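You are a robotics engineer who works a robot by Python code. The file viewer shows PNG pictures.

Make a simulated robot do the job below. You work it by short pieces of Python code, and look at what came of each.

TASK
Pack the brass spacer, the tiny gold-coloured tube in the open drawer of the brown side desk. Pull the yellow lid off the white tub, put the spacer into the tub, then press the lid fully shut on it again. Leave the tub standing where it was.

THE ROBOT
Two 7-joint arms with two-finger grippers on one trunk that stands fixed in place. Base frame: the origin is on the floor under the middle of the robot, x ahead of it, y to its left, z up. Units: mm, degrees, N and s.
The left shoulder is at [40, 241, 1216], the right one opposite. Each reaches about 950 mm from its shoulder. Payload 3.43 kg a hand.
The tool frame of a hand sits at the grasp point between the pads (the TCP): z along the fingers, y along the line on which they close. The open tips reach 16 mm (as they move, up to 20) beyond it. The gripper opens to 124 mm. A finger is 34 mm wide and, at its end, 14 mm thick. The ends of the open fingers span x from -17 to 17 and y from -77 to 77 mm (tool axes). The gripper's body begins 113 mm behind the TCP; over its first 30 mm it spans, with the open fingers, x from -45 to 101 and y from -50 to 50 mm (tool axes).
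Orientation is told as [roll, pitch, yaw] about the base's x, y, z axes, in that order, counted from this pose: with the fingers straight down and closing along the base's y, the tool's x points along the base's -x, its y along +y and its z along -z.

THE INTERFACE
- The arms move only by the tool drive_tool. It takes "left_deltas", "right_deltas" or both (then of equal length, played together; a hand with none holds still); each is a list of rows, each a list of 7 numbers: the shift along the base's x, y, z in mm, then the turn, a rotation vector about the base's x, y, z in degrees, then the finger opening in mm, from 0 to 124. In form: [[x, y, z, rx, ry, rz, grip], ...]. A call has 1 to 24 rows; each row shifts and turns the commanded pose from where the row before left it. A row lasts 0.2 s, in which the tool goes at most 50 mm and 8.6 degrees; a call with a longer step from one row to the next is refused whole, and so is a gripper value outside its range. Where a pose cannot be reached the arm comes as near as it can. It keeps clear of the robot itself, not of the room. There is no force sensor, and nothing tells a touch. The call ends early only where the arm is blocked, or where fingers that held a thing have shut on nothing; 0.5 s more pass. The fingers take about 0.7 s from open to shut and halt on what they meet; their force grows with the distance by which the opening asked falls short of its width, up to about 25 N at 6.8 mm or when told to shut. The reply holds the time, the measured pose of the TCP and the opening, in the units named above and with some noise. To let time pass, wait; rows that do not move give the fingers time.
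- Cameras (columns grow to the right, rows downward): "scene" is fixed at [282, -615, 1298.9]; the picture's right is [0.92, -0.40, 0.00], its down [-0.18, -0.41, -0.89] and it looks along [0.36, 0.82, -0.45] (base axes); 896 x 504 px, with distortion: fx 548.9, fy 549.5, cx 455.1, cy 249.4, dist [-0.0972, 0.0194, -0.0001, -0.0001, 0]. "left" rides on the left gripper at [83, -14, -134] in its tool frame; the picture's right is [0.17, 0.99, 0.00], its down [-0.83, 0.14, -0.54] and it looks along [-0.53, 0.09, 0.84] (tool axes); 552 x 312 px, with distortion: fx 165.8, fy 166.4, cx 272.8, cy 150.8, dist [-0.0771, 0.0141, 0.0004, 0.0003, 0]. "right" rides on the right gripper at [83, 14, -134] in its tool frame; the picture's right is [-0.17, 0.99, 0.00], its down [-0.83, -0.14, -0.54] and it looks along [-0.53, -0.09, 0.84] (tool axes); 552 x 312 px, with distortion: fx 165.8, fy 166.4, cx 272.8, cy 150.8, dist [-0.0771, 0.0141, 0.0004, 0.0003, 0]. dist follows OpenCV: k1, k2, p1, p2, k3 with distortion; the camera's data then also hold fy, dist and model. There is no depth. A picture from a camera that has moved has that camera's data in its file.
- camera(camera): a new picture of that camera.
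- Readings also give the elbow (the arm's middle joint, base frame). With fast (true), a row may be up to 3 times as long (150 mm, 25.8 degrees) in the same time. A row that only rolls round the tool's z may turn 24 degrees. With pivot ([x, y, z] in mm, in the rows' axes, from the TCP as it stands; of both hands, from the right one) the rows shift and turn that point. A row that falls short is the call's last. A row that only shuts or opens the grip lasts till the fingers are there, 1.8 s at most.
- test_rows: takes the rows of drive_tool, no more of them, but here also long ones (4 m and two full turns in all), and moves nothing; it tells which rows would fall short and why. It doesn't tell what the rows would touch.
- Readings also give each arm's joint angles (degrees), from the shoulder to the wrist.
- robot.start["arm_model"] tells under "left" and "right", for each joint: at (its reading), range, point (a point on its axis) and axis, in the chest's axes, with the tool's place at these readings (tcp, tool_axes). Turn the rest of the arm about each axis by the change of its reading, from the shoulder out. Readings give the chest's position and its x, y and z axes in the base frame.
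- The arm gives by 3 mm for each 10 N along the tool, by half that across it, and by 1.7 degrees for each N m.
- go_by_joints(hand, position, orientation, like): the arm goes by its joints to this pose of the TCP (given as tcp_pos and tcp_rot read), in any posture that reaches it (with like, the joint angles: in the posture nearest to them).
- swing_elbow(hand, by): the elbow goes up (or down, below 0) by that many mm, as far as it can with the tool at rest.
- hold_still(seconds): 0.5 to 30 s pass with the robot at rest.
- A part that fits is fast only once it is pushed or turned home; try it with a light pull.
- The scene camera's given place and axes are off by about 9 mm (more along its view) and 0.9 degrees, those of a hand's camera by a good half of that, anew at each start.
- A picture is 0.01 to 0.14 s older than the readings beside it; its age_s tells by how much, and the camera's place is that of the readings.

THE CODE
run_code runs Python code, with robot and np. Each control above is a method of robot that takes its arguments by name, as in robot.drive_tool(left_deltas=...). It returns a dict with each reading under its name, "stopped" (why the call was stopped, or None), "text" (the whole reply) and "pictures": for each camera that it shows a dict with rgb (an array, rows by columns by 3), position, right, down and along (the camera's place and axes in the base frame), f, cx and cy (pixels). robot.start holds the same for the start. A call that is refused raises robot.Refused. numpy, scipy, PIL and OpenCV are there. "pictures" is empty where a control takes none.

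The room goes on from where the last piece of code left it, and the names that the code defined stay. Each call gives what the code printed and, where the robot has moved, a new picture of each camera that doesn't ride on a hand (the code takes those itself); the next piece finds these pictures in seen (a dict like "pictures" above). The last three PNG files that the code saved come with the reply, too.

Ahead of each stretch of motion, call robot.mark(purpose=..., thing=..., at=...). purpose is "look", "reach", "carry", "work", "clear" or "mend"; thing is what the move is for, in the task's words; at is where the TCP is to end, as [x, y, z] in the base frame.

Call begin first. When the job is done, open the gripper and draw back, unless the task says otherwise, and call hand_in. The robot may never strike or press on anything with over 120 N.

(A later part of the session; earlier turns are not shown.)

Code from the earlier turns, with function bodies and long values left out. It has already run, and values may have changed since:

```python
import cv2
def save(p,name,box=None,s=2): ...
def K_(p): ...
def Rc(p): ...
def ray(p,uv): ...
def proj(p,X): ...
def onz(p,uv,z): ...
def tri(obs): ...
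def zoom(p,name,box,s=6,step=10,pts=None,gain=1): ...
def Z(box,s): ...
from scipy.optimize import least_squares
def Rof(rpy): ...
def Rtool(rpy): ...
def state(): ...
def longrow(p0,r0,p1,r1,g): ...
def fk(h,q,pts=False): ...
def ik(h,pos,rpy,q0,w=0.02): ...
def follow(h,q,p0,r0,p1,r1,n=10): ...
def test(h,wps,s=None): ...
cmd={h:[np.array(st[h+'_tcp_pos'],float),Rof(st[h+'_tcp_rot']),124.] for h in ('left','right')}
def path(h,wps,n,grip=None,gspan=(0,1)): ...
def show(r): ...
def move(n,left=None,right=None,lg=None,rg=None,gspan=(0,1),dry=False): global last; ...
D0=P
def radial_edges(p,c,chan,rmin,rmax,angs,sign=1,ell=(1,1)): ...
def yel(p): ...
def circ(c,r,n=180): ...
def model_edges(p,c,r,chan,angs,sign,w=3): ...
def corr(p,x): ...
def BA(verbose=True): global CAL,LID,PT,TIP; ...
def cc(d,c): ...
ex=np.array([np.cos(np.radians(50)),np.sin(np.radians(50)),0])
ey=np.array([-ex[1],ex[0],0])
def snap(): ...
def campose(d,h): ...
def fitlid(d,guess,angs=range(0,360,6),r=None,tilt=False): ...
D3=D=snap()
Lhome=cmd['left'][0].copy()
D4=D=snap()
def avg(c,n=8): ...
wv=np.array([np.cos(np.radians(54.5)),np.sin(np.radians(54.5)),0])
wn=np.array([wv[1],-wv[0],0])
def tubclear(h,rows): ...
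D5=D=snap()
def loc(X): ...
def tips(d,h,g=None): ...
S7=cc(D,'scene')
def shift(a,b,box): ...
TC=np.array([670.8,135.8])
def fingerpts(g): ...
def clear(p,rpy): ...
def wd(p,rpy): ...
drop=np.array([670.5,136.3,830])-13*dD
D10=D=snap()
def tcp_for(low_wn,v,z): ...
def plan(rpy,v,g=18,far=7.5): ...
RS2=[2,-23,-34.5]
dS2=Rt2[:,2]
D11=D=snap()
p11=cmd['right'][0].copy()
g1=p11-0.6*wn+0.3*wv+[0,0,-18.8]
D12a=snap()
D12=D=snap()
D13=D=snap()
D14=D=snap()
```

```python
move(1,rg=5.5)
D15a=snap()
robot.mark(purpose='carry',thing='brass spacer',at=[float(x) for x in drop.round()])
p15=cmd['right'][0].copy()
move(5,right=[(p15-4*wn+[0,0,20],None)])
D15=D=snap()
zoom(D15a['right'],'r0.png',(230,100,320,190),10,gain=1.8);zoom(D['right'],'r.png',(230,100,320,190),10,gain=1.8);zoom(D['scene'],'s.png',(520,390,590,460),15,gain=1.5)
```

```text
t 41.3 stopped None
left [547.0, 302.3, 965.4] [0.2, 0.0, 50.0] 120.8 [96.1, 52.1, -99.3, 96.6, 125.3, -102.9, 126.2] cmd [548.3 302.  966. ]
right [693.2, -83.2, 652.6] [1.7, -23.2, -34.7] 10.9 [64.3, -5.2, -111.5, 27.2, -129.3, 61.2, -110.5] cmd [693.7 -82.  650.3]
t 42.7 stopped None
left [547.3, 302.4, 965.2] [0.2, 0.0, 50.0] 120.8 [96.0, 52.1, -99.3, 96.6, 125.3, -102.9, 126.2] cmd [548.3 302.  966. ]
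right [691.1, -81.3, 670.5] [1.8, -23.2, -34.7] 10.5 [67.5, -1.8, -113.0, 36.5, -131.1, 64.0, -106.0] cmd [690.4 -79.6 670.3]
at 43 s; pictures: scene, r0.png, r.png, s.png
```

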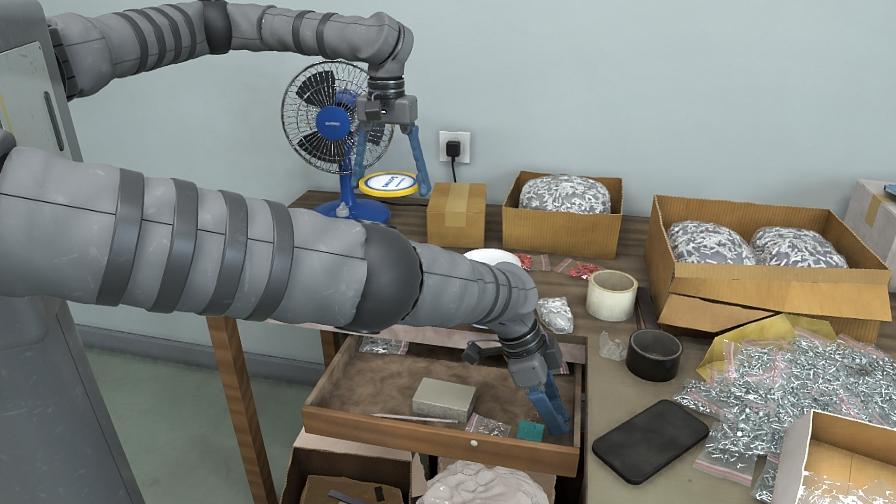

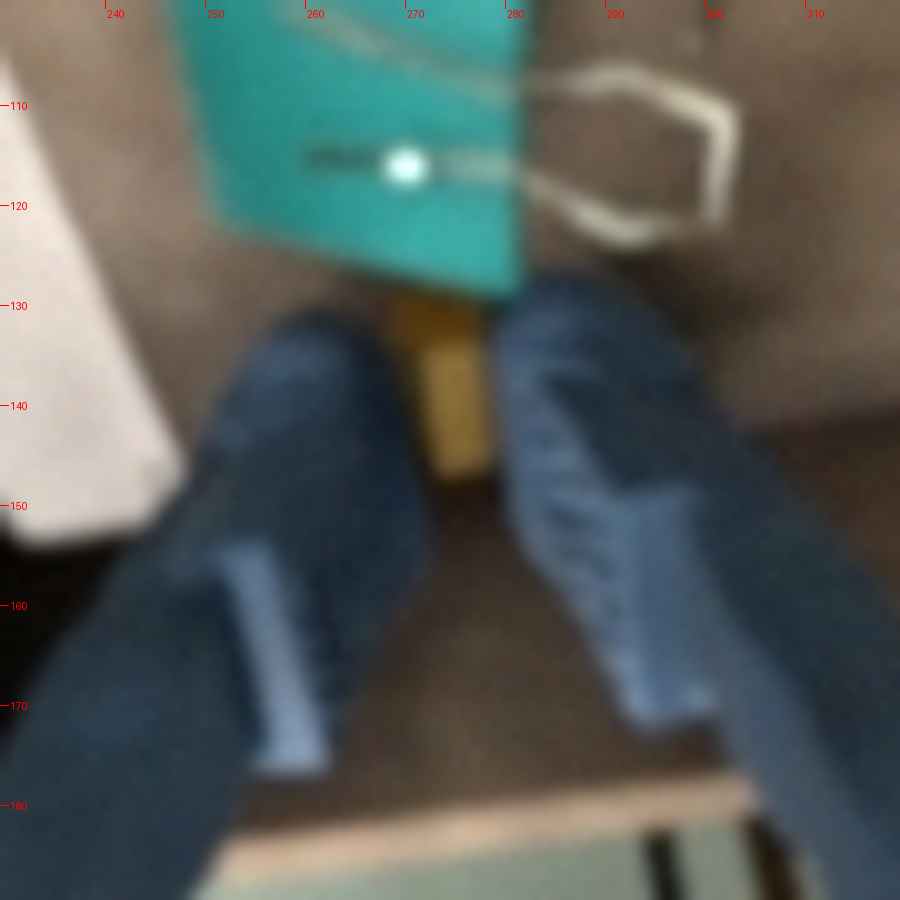

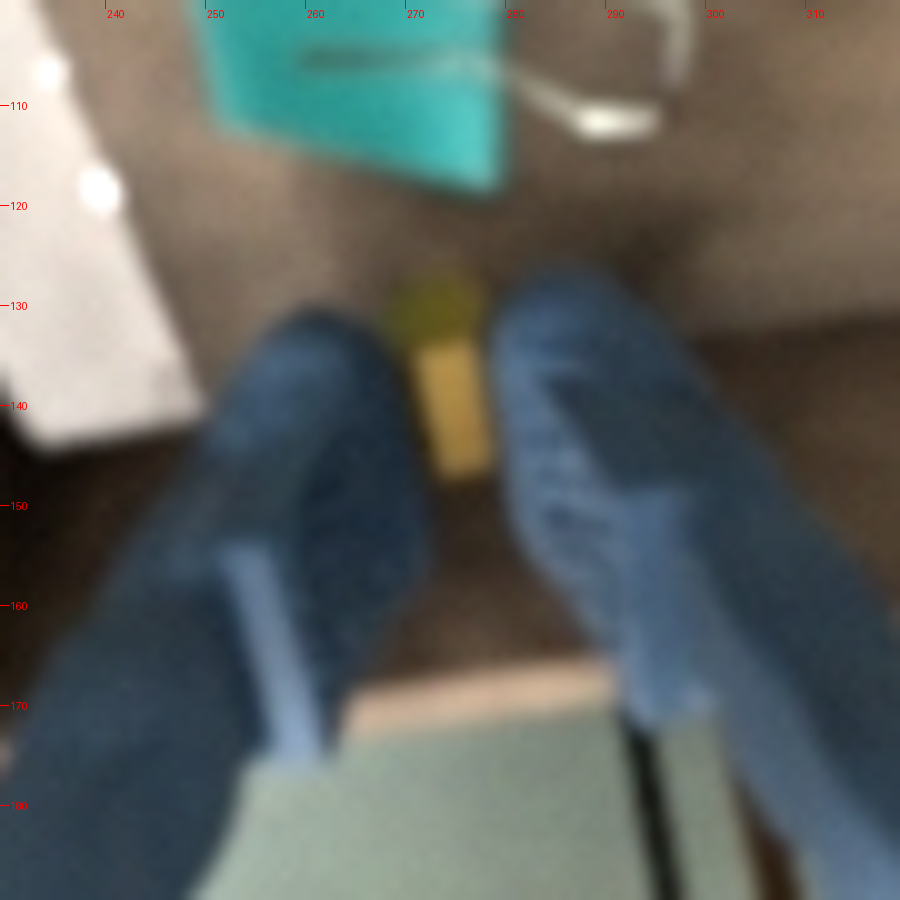

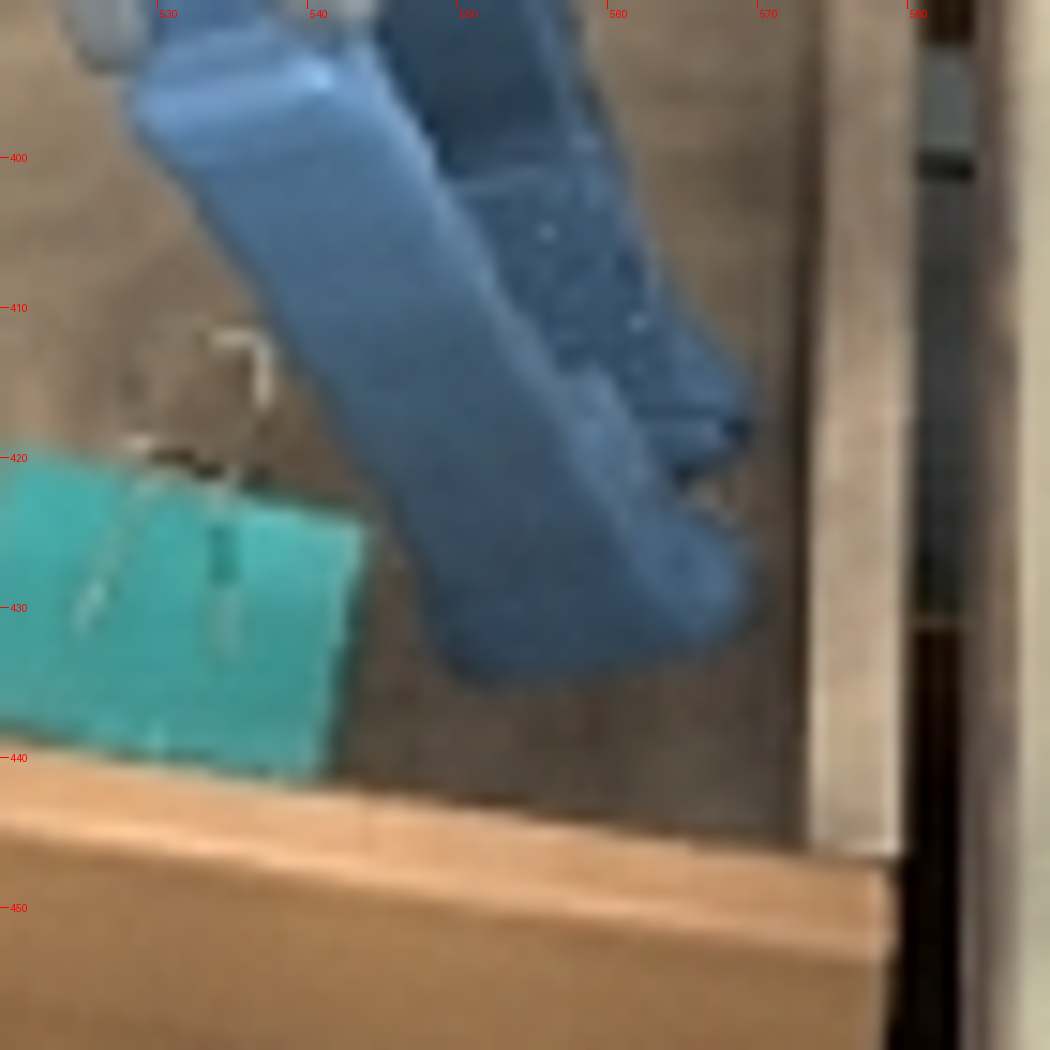

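```python
A0=avg('right',4)
r=robot.hold_still(seconds=1.0);show(r)
A1=avg('right',4)
print(shift(A0,A1,(269,126,279,150)),shift(D15['right'],A1,(269,126,279,150)))
zoom(A0,'r0.png',(255,115,295,160),16,gain=1.8);zoom(A1,'r.png',(255,115,295,160),16,gain=1.8)
```

```text
t 43.7 stopped None
left [547.3, 302.2, 965.2] [0.2, 0.0, 50.0] 120.8 [96.1, 52.0, -99.3, 96.6, 125.3, -102.9, 126.2] cmd [548.3 302.  966. ]
right [691.1, -81.1, 670.6] [1.8, -23.1, -34.7] 10.5 [67.6, -1.8, -113.0, 36.4, -131.0, 64.1, -106.1] cmd [690.4 -79.6 670.3]
(array([-0.01,  0.  ]), 0.999) (array([ 0.02, -0.01]), 0.998)
at 44 s; pictures: scene, r0.png, r.png
```

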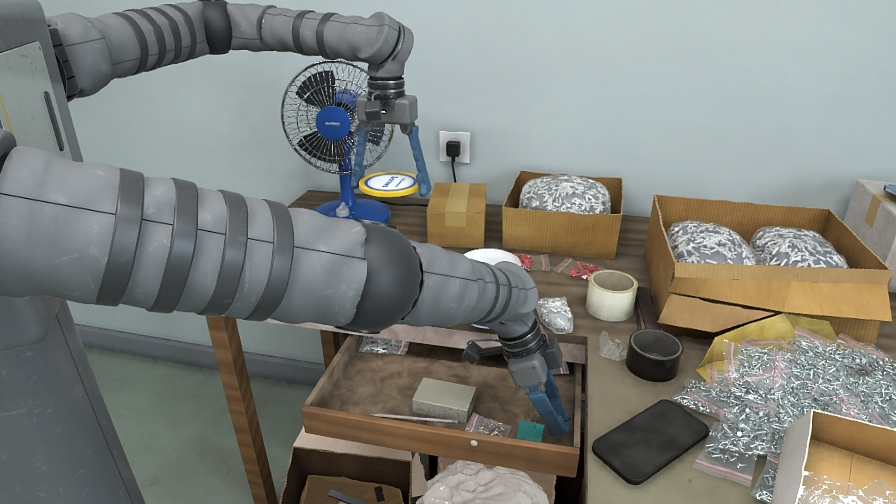

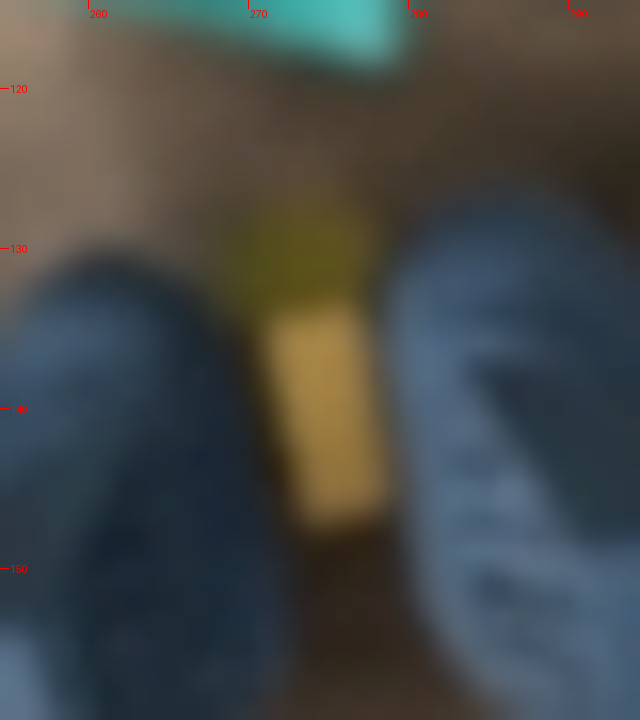

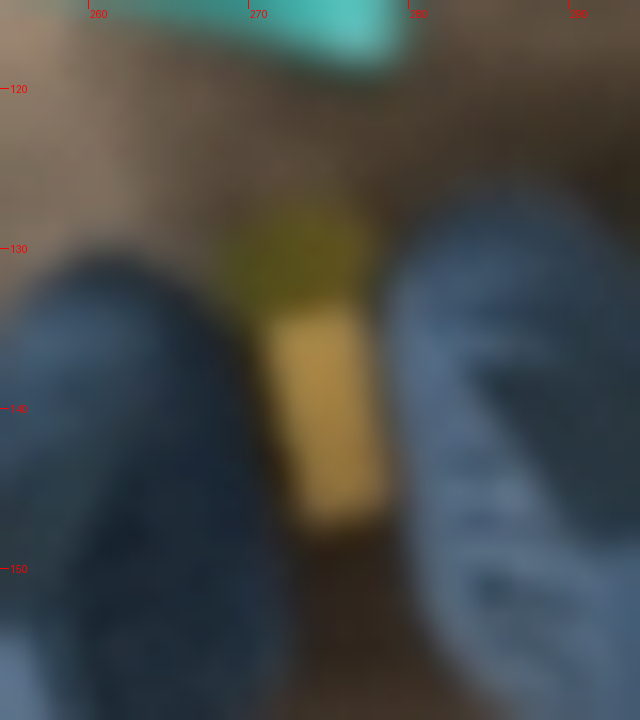

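```python
RD=[3,-22,-8];RtD=Rtool(RD);dD=RtD[:,2]
drop=np.array([670.5,136.3,0])-RtD@[6,0,10];drop[2]=841;print(drop,wd(drop,RD),clear(drop,RD),clear(drop-25*dD,RD))
p=cmd['right'][0].copy()
move(24,right=[(p-10*wn+[0,0,45],RS2),([662,-35,845],[2,-23,-26]),([659,45,902],[3,-22,-16]),(drop+[-8,-10,52],RD),(drop,RD)])
D16=D=snap();zoom(D['left'],'l.png',(40,0,220,130),6);zoom(D['right'],'r.png',(190,60,370,220),6,gain=1);zoom(D['scene'],'s.png',(430,200,570,340),7)
```

```text
[672.23160023 135.52813654 841.        ] 675.8137541287286 14.553959219131762 20.394227088721962
t 49.0 stopped None
left [547.3, 302.2, 965.3] [0.2, 0.0, 50.0] 120.8 [96.1, 52.0, -99.3, 96.6, 125.3, -102.9, 126.2] cmd [548.3 302.  966. ]
right [670.5, 132.5, 840.4] [3.2, -22.1, -8.0] 10.5 [82.7, -14.4, -109.4, 43.8, -123.8, 73.3, -126.5] cmd [672.2 135.5 841. ]
at 49 s; pictures: scene, l.png, r.png, s.png
```

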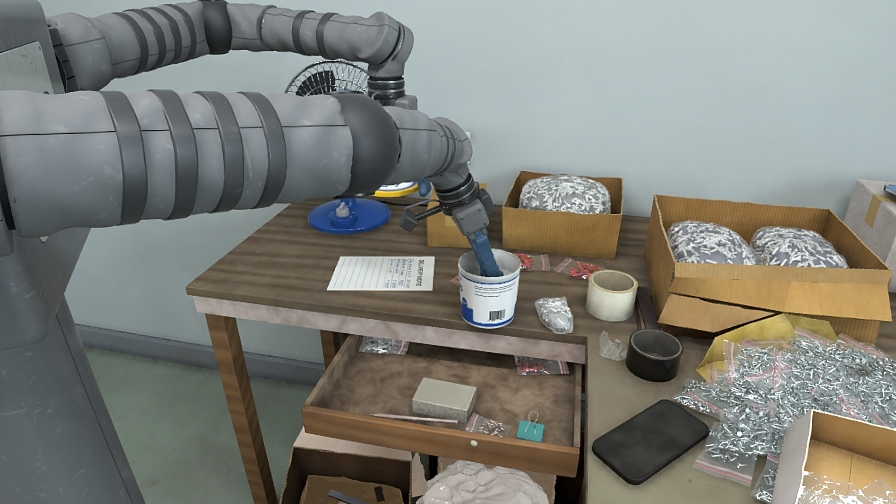

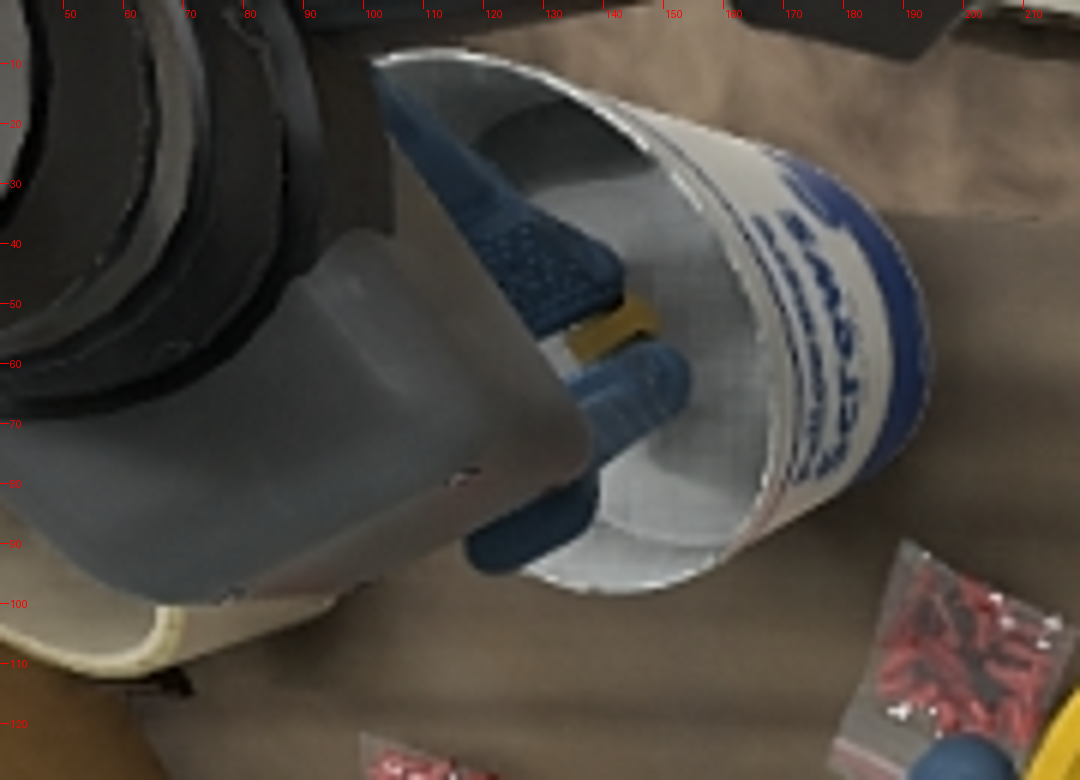

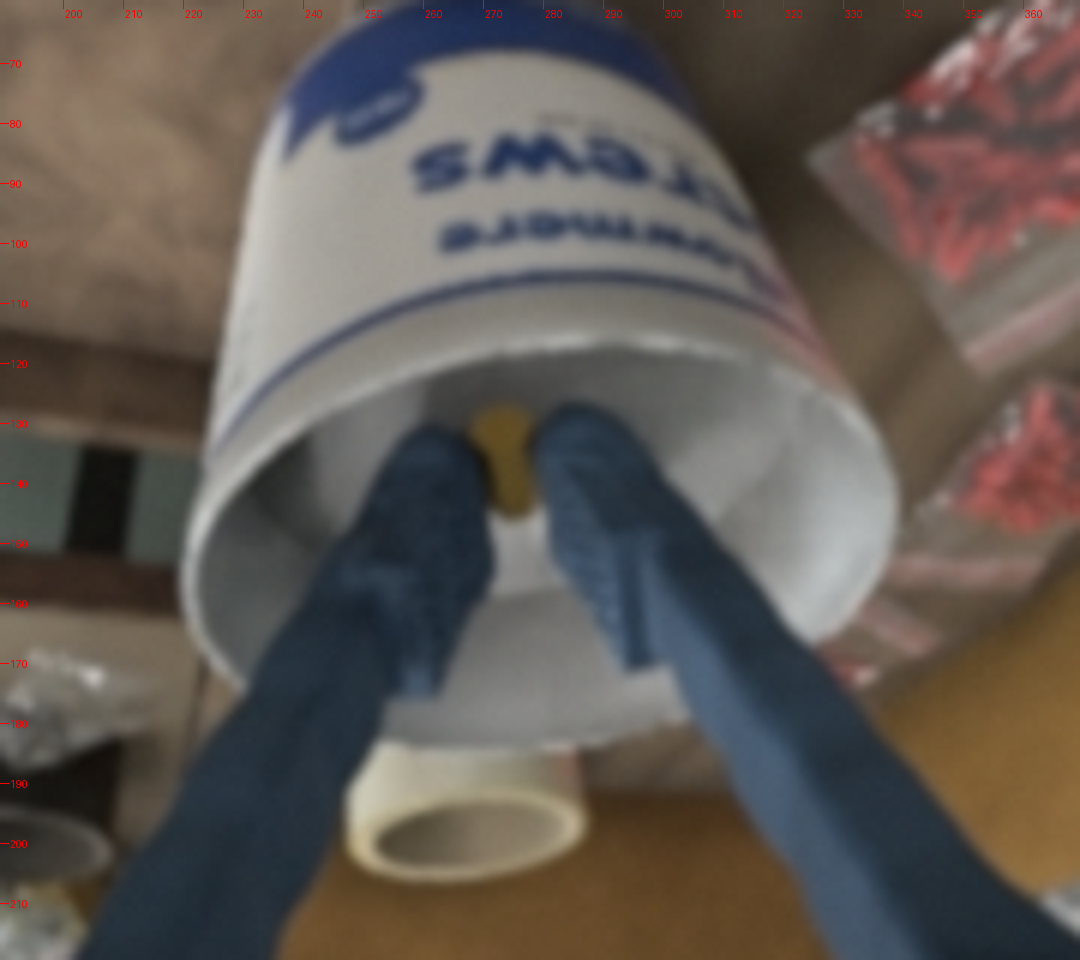

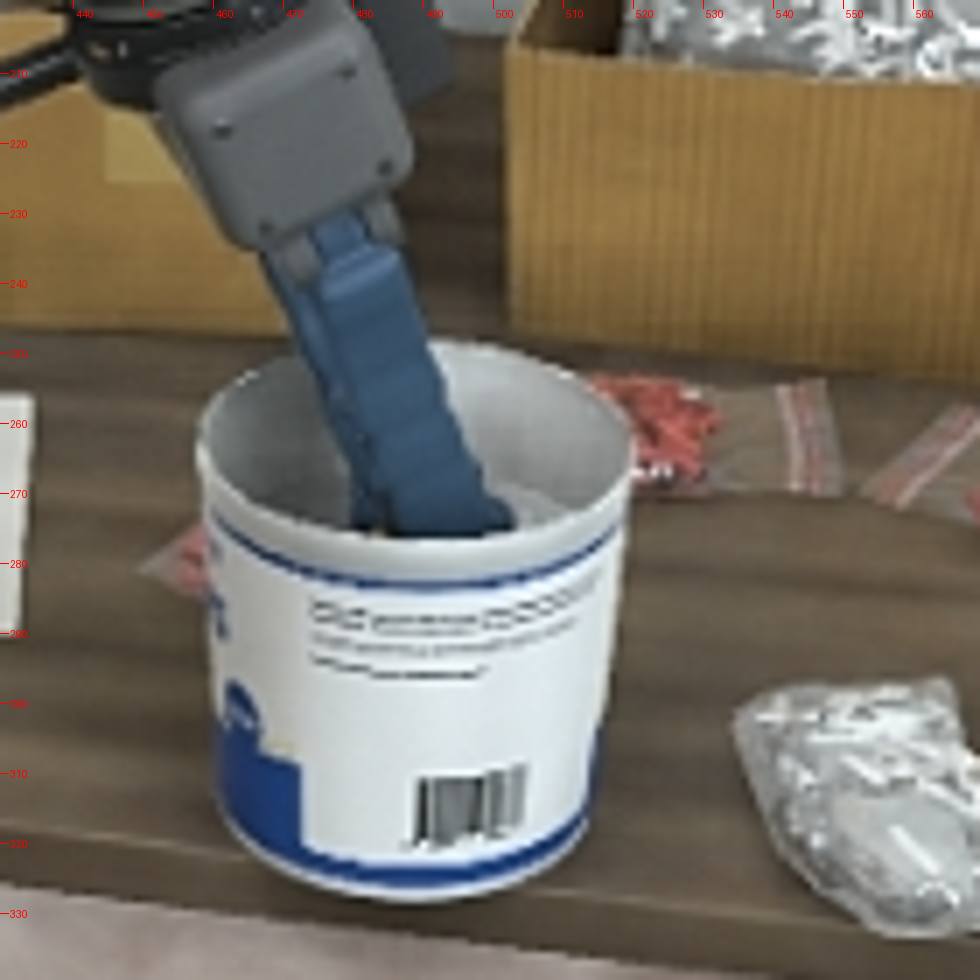

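```python
robot.mark(purpose='clear',thing='brass spacer',at=[490,20,950])
move(1,rg=24)
move(10,right=[(drop+[-14,-3,58],None),([600,90,935],None),([490,20,950],None)])
D17=D=snap();zoom(D['left'],'l.png',(40,0,220,130),6);save(D['right'],'r.png',None,2);zoom(D['scene'],'s.png',(430,200,570,340),7)
for d in (D3,D4,D10,D17): print(shift(D0['scene'],d['scene'],(484,306,512,330)))
c,sd,_=fitlid(D,campose(D,'left'));print('lid in hand',c-campose(D,'left'),sd, shift(D3['left'],D['left'],(230,120,300,180)))
```

```text
t 49.7 stopped None
left [547.3, 302.3, 965.2] [0.2, 0.0, 50.0] 120.8 [96.0, 52.1, -99.3, 96.6, 125.3, -102.9, 126.2] cmd [548.3 302.  966. ]
right [670.7, 132.4, 840.4] [3.2, -22.1, -8.0] 23.7 [82.7, -14.4, -109.4, 43.8, -123.8, 73.3, -126.6] cmd [672.2 135.5 841. ]
t 52.4 stopped None
left [547.3, 302.4, 965.2] [0.2, 0.0, 50.0] 120.8 [96.0, 52.1, -99.3, 96.6, 125.3, -102.9, 126.2] cmd [548.3 302.  966. ]
right [489.0, 18.2, 951.0] [3.2, -22.1, -8.0] 23.7 [102.1, 13.9, -108.6, 112.5, -134.1, 89.0, -96.1] cmd [490.  20. 950.]
(array([0.16, 0.2 ]), 0.941)
(array([0.35, 0.24]), 0.94)
(array([0.45, 0.08]), 0.978)
(array([0.44, 0.09]), 0.977)
lid in hand [0.86763118 0.41115695 1.60648809] 0.10775777603811075 (array([ 0.04, -0.13]), 0.993)
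at 52 s; pictures: scene, l.png, r.png, s.png
```

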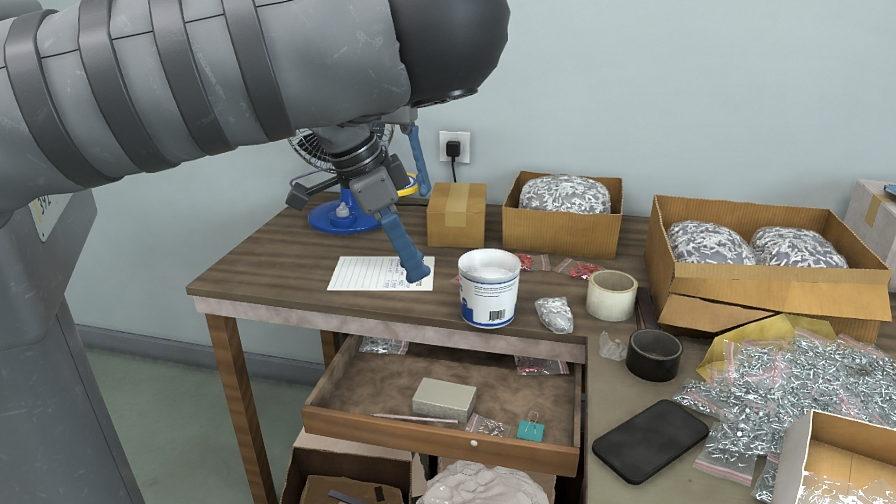

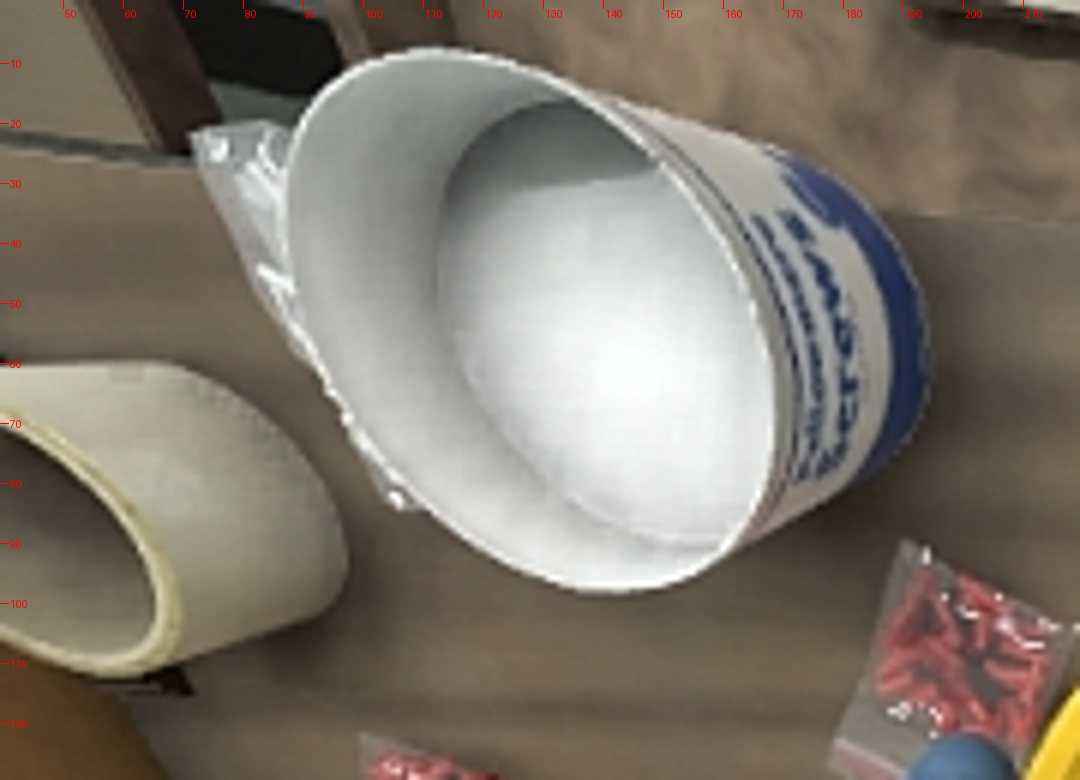

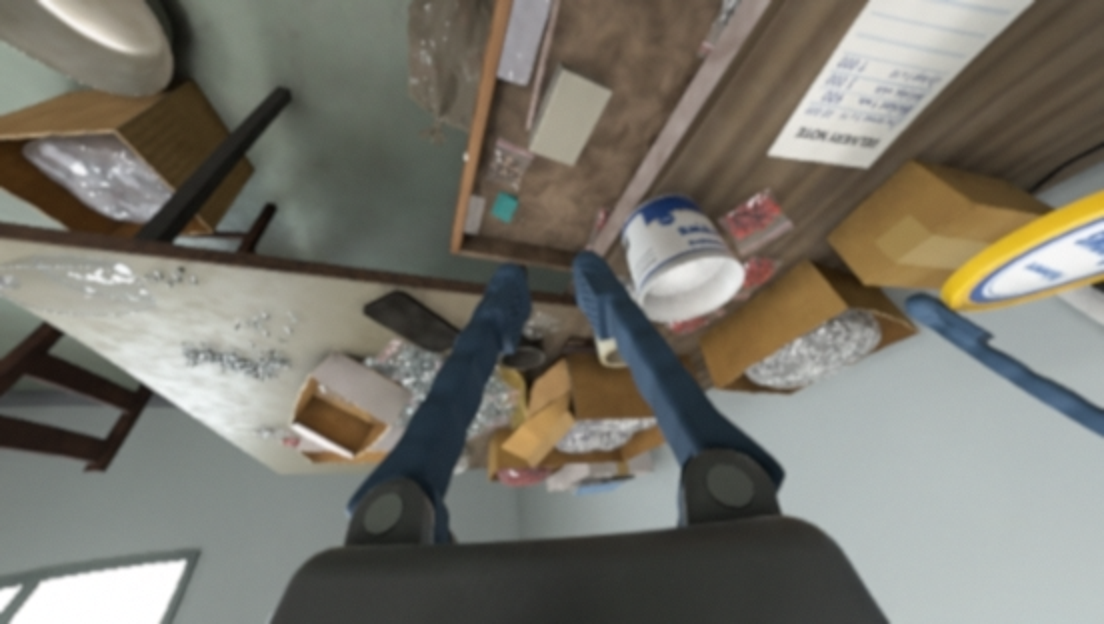

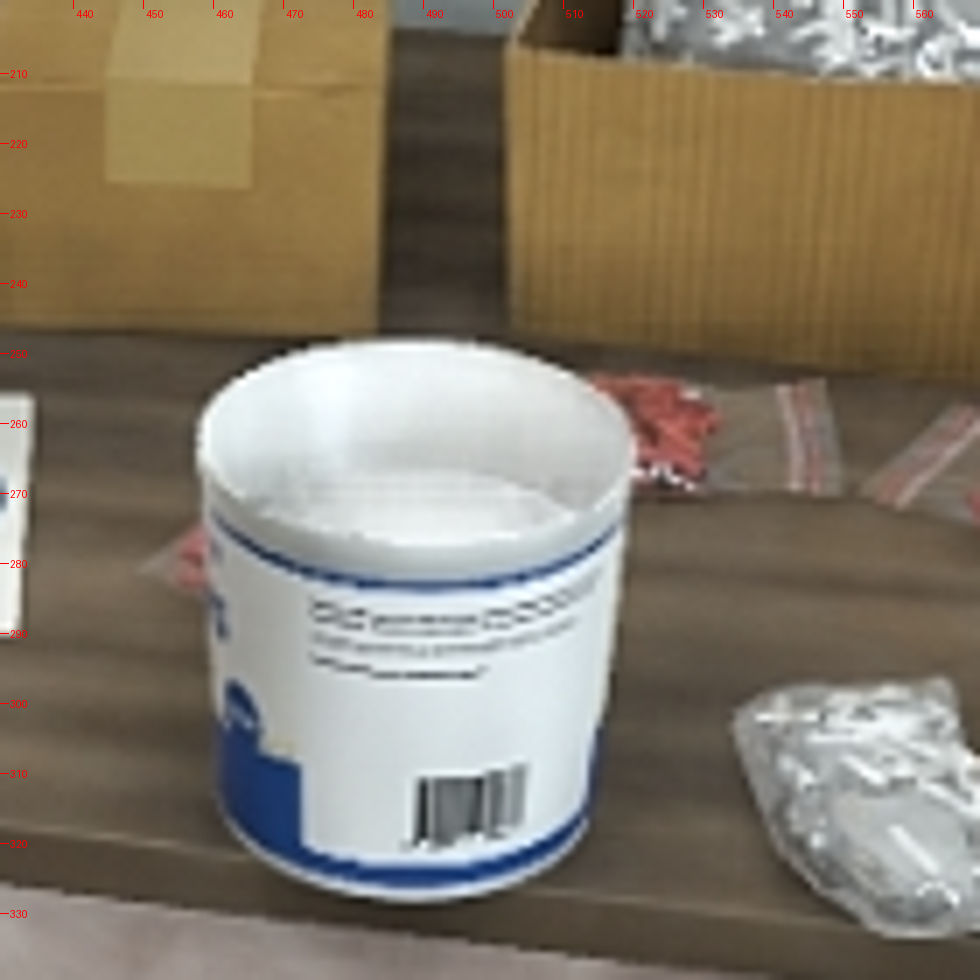

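```python
def diffimg(a,b,name,s=2):
    A=cv2.GaussianBlur(a['rgb'].astype(np.float32),(0,0),.8);B=cv2.GaussianBlur(b['rgb'].astype(np.float32),(0,0),.8)
    g=np.median((A+5)/(B+5),axis=(0,1));d=np.clip(np.abs(A-B*g)*4,0,255).astype(np.uint8);save(d,name,None,s)
diffimg(D5['left'],D17['left'],'dl.png',2.5);diffimg(D0['scene'],D17['scene'],'ds.png',1.6)
zoom(avg('right'),'r.png',(290,80,400,180),10,gain=.9)
```

```text
at 52 s; pictures: dl.png, ds.png, r.png
```

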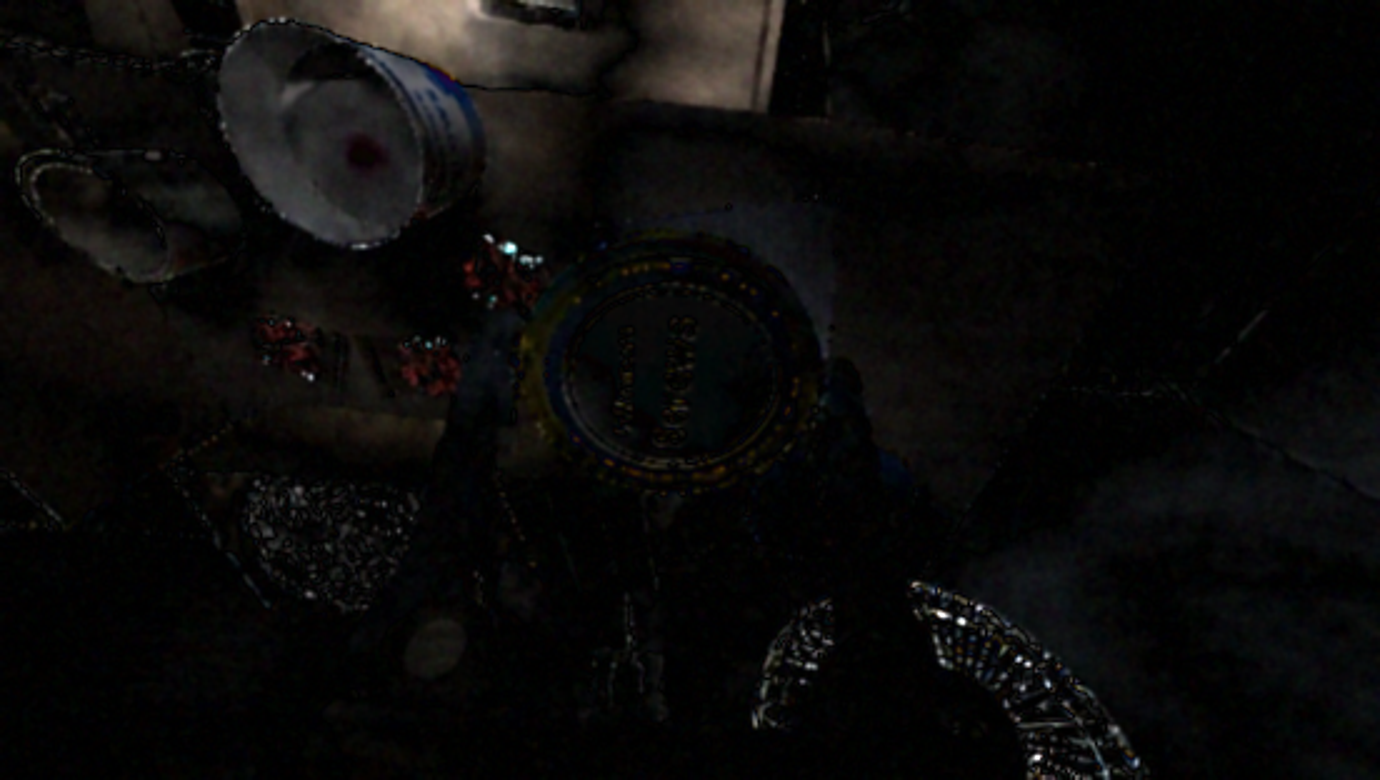

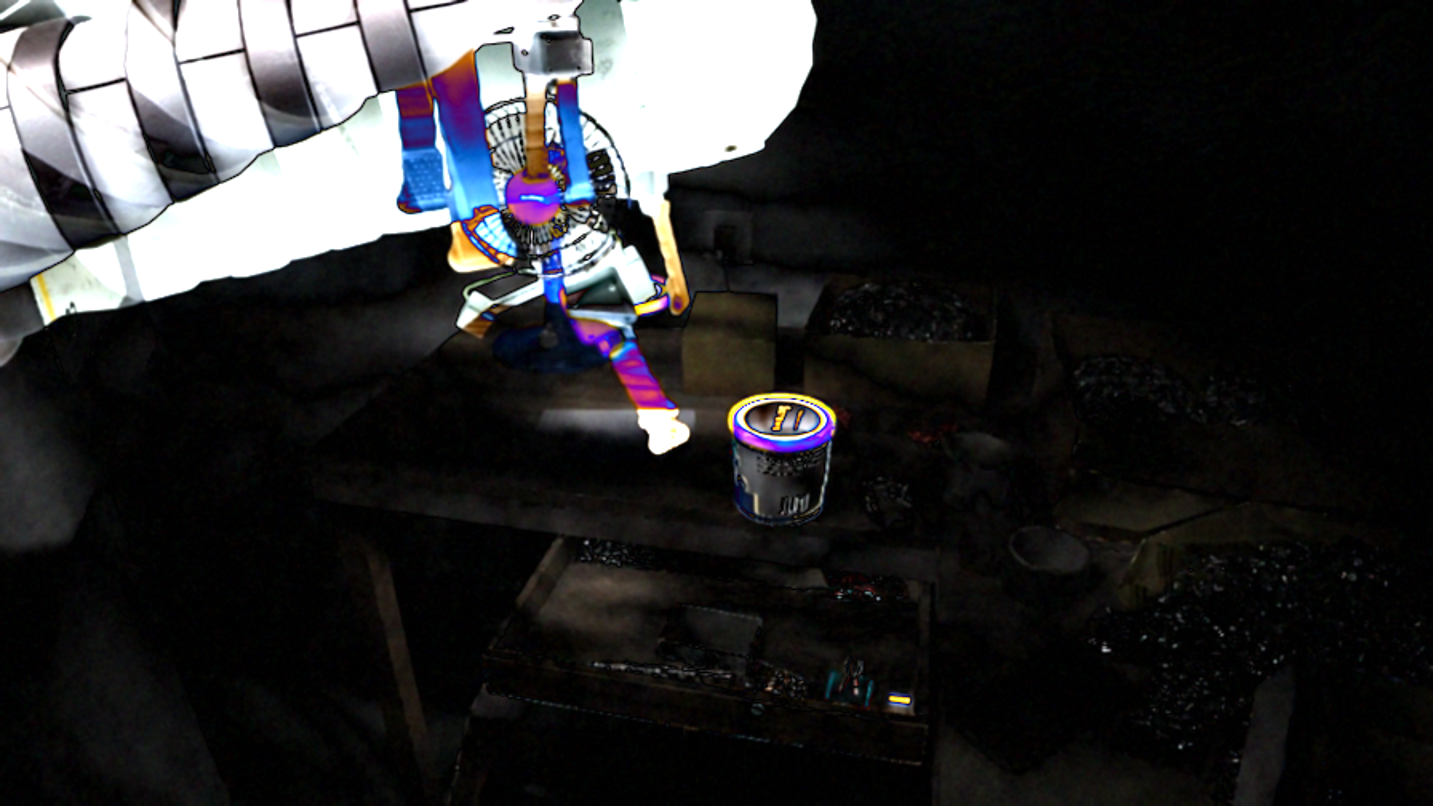

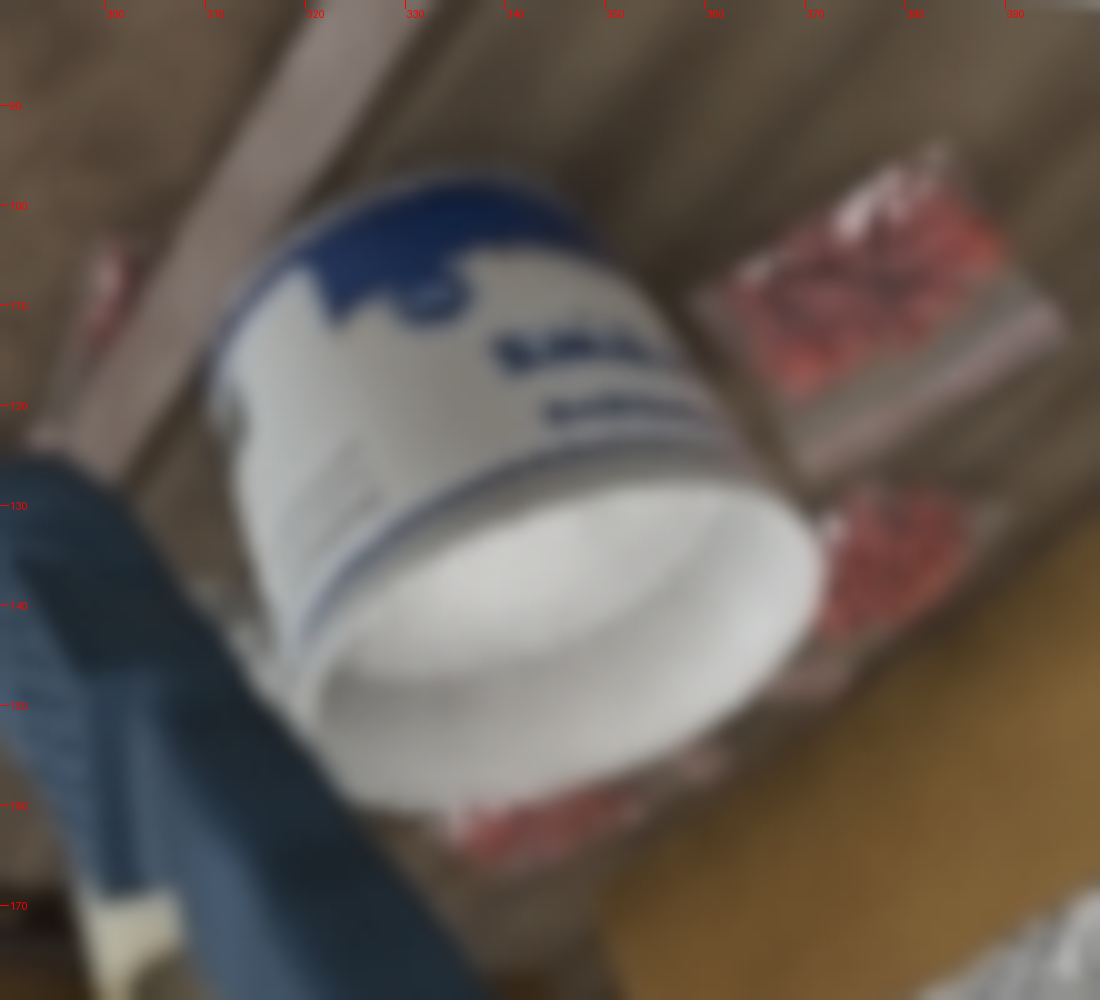

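```python
robot.mark(purpose='carry',thing='yellow lid',at=[670,135,855])
move(6,left=[(Lhome+100*ey+48*ex+[0,0,75],None)])
D18=D=snap();zoom(D['left'],'l.png',(100,10,290,160),6)
```

```text
t 54.1 stopped None
left [623.9, 237.4, 930.2] [-0.1, 0.0, 49.9] 120.8 [90.8, 36.0, -98.1, 77.2, 122.8, -99.4, 121.6] cmd [623.6 236.2 931. ]
right [489.3, 18.4, 951.0] [3.1, -22.1, -7.9] 23.7 [102.1, 13.8, -108.6, 112.3, -133.9, 89.1, -96.2] cmd [490.  20. 950.]
at 54 s; pictures: scene, l.png
```

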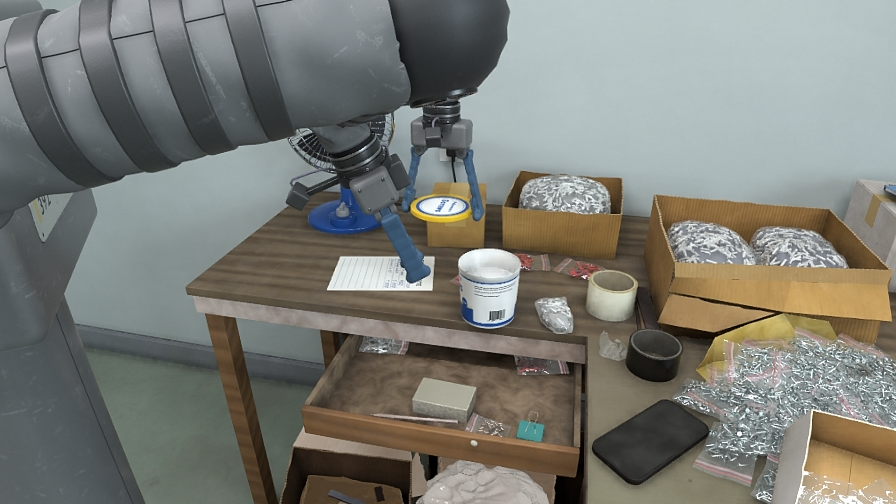

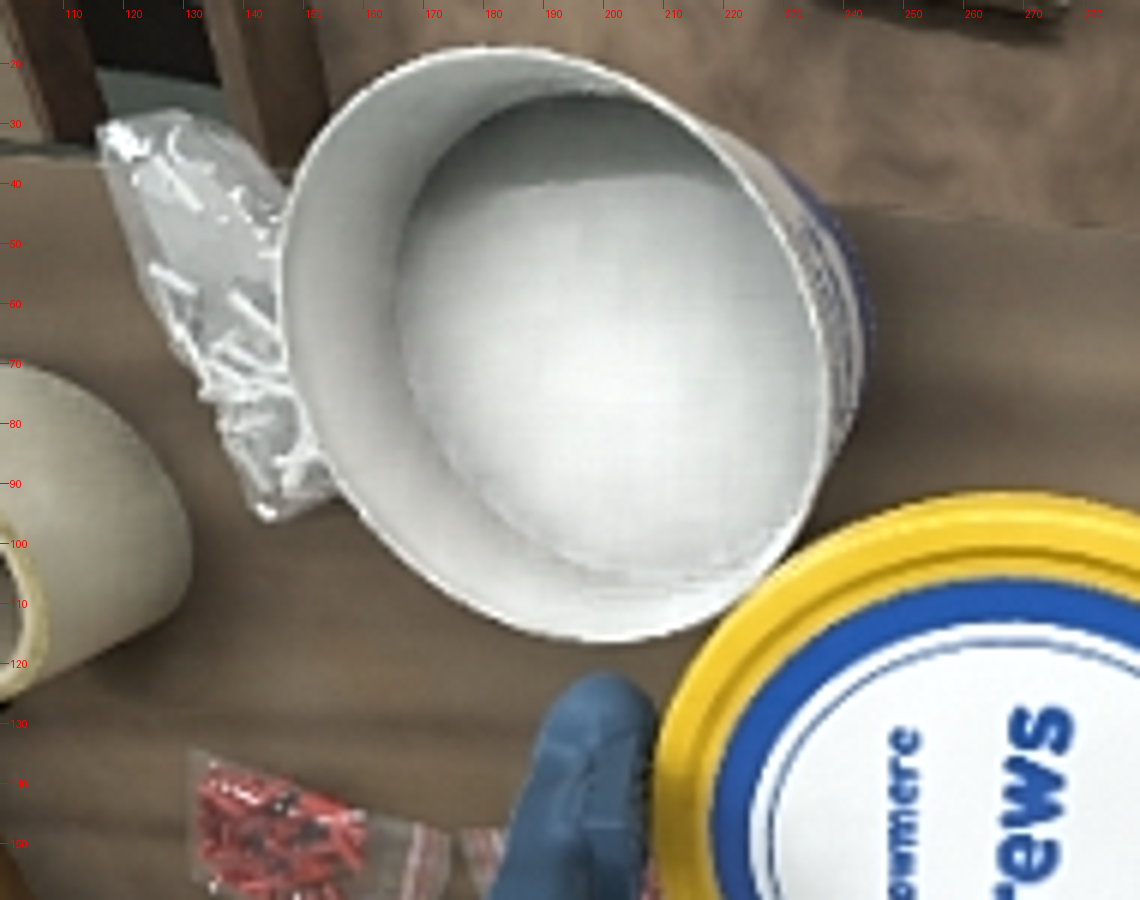

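```python
Lc=cc(D18,'left');z6=Z((100,10),6)
rim=[z6(*u) for u in [(280,290),(295,190),(345,105),(420,58),(500,47),(600,70),(700,133),(770,220),(815,330),(827,430),(800,530),(720,612),(620,639),(520,623),(420,572),(335,482),(293,385)]]
s=least_squares(lambda x:[np.linalg.norm(onz(Lc,uv,855)[:2]-x[1:])-x[0] for uv in rim],[54,*TC]);print(s.x,np.std(s.fun))
move(8,left=[(Lhome+15*ey+7*ex+[0,0,42],None),(Lhome+[0,0,18],None)])
D19=D=snap();zoom(D['left'],'l.png',(170,50,390,230),6);zoom(D['scene'],'s.png',(430,200,570,340),7);zoom(D['right'],'r.png',(290,80,400,190),9)
c,sd,_=fitlid(D,campose(D,'left'));print(c,sd)
print(shift(D3['scene'],D['scene'],(465,165,520,210)),shift(D3['scene'],D4['scene'],(465,165,520,210)))
```

```text
[ 53.78010374 670.3351495  136.9336455 ] 0.438009440845649
t 56.0 stopped None
left [667.7, 136.4, 873.1] [-0.1, 0.0, 49.9] 120.8 [84.5, 17.5, -97.2, 57.0, 119.2, -95.4, 118.5] cmd [669.4 135.2 874. ]
right [489.3, 18.4, 950.9] [3.1, -22.1, -7.9] 23.7 [102.1, 13.8, -108.6, 112.3, -133.9, 89.1, -96.2] cmd [490.  20. 950.]
[668.20095748 137.03260839 875.43097928] 0.09296879953063397
(array([ -0.84, -11.5 ]), 0.939) (array([ -0.25, -15.41]), 0.939)
at 56 s; pictures: scene, l.png, s.png, r.png
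```

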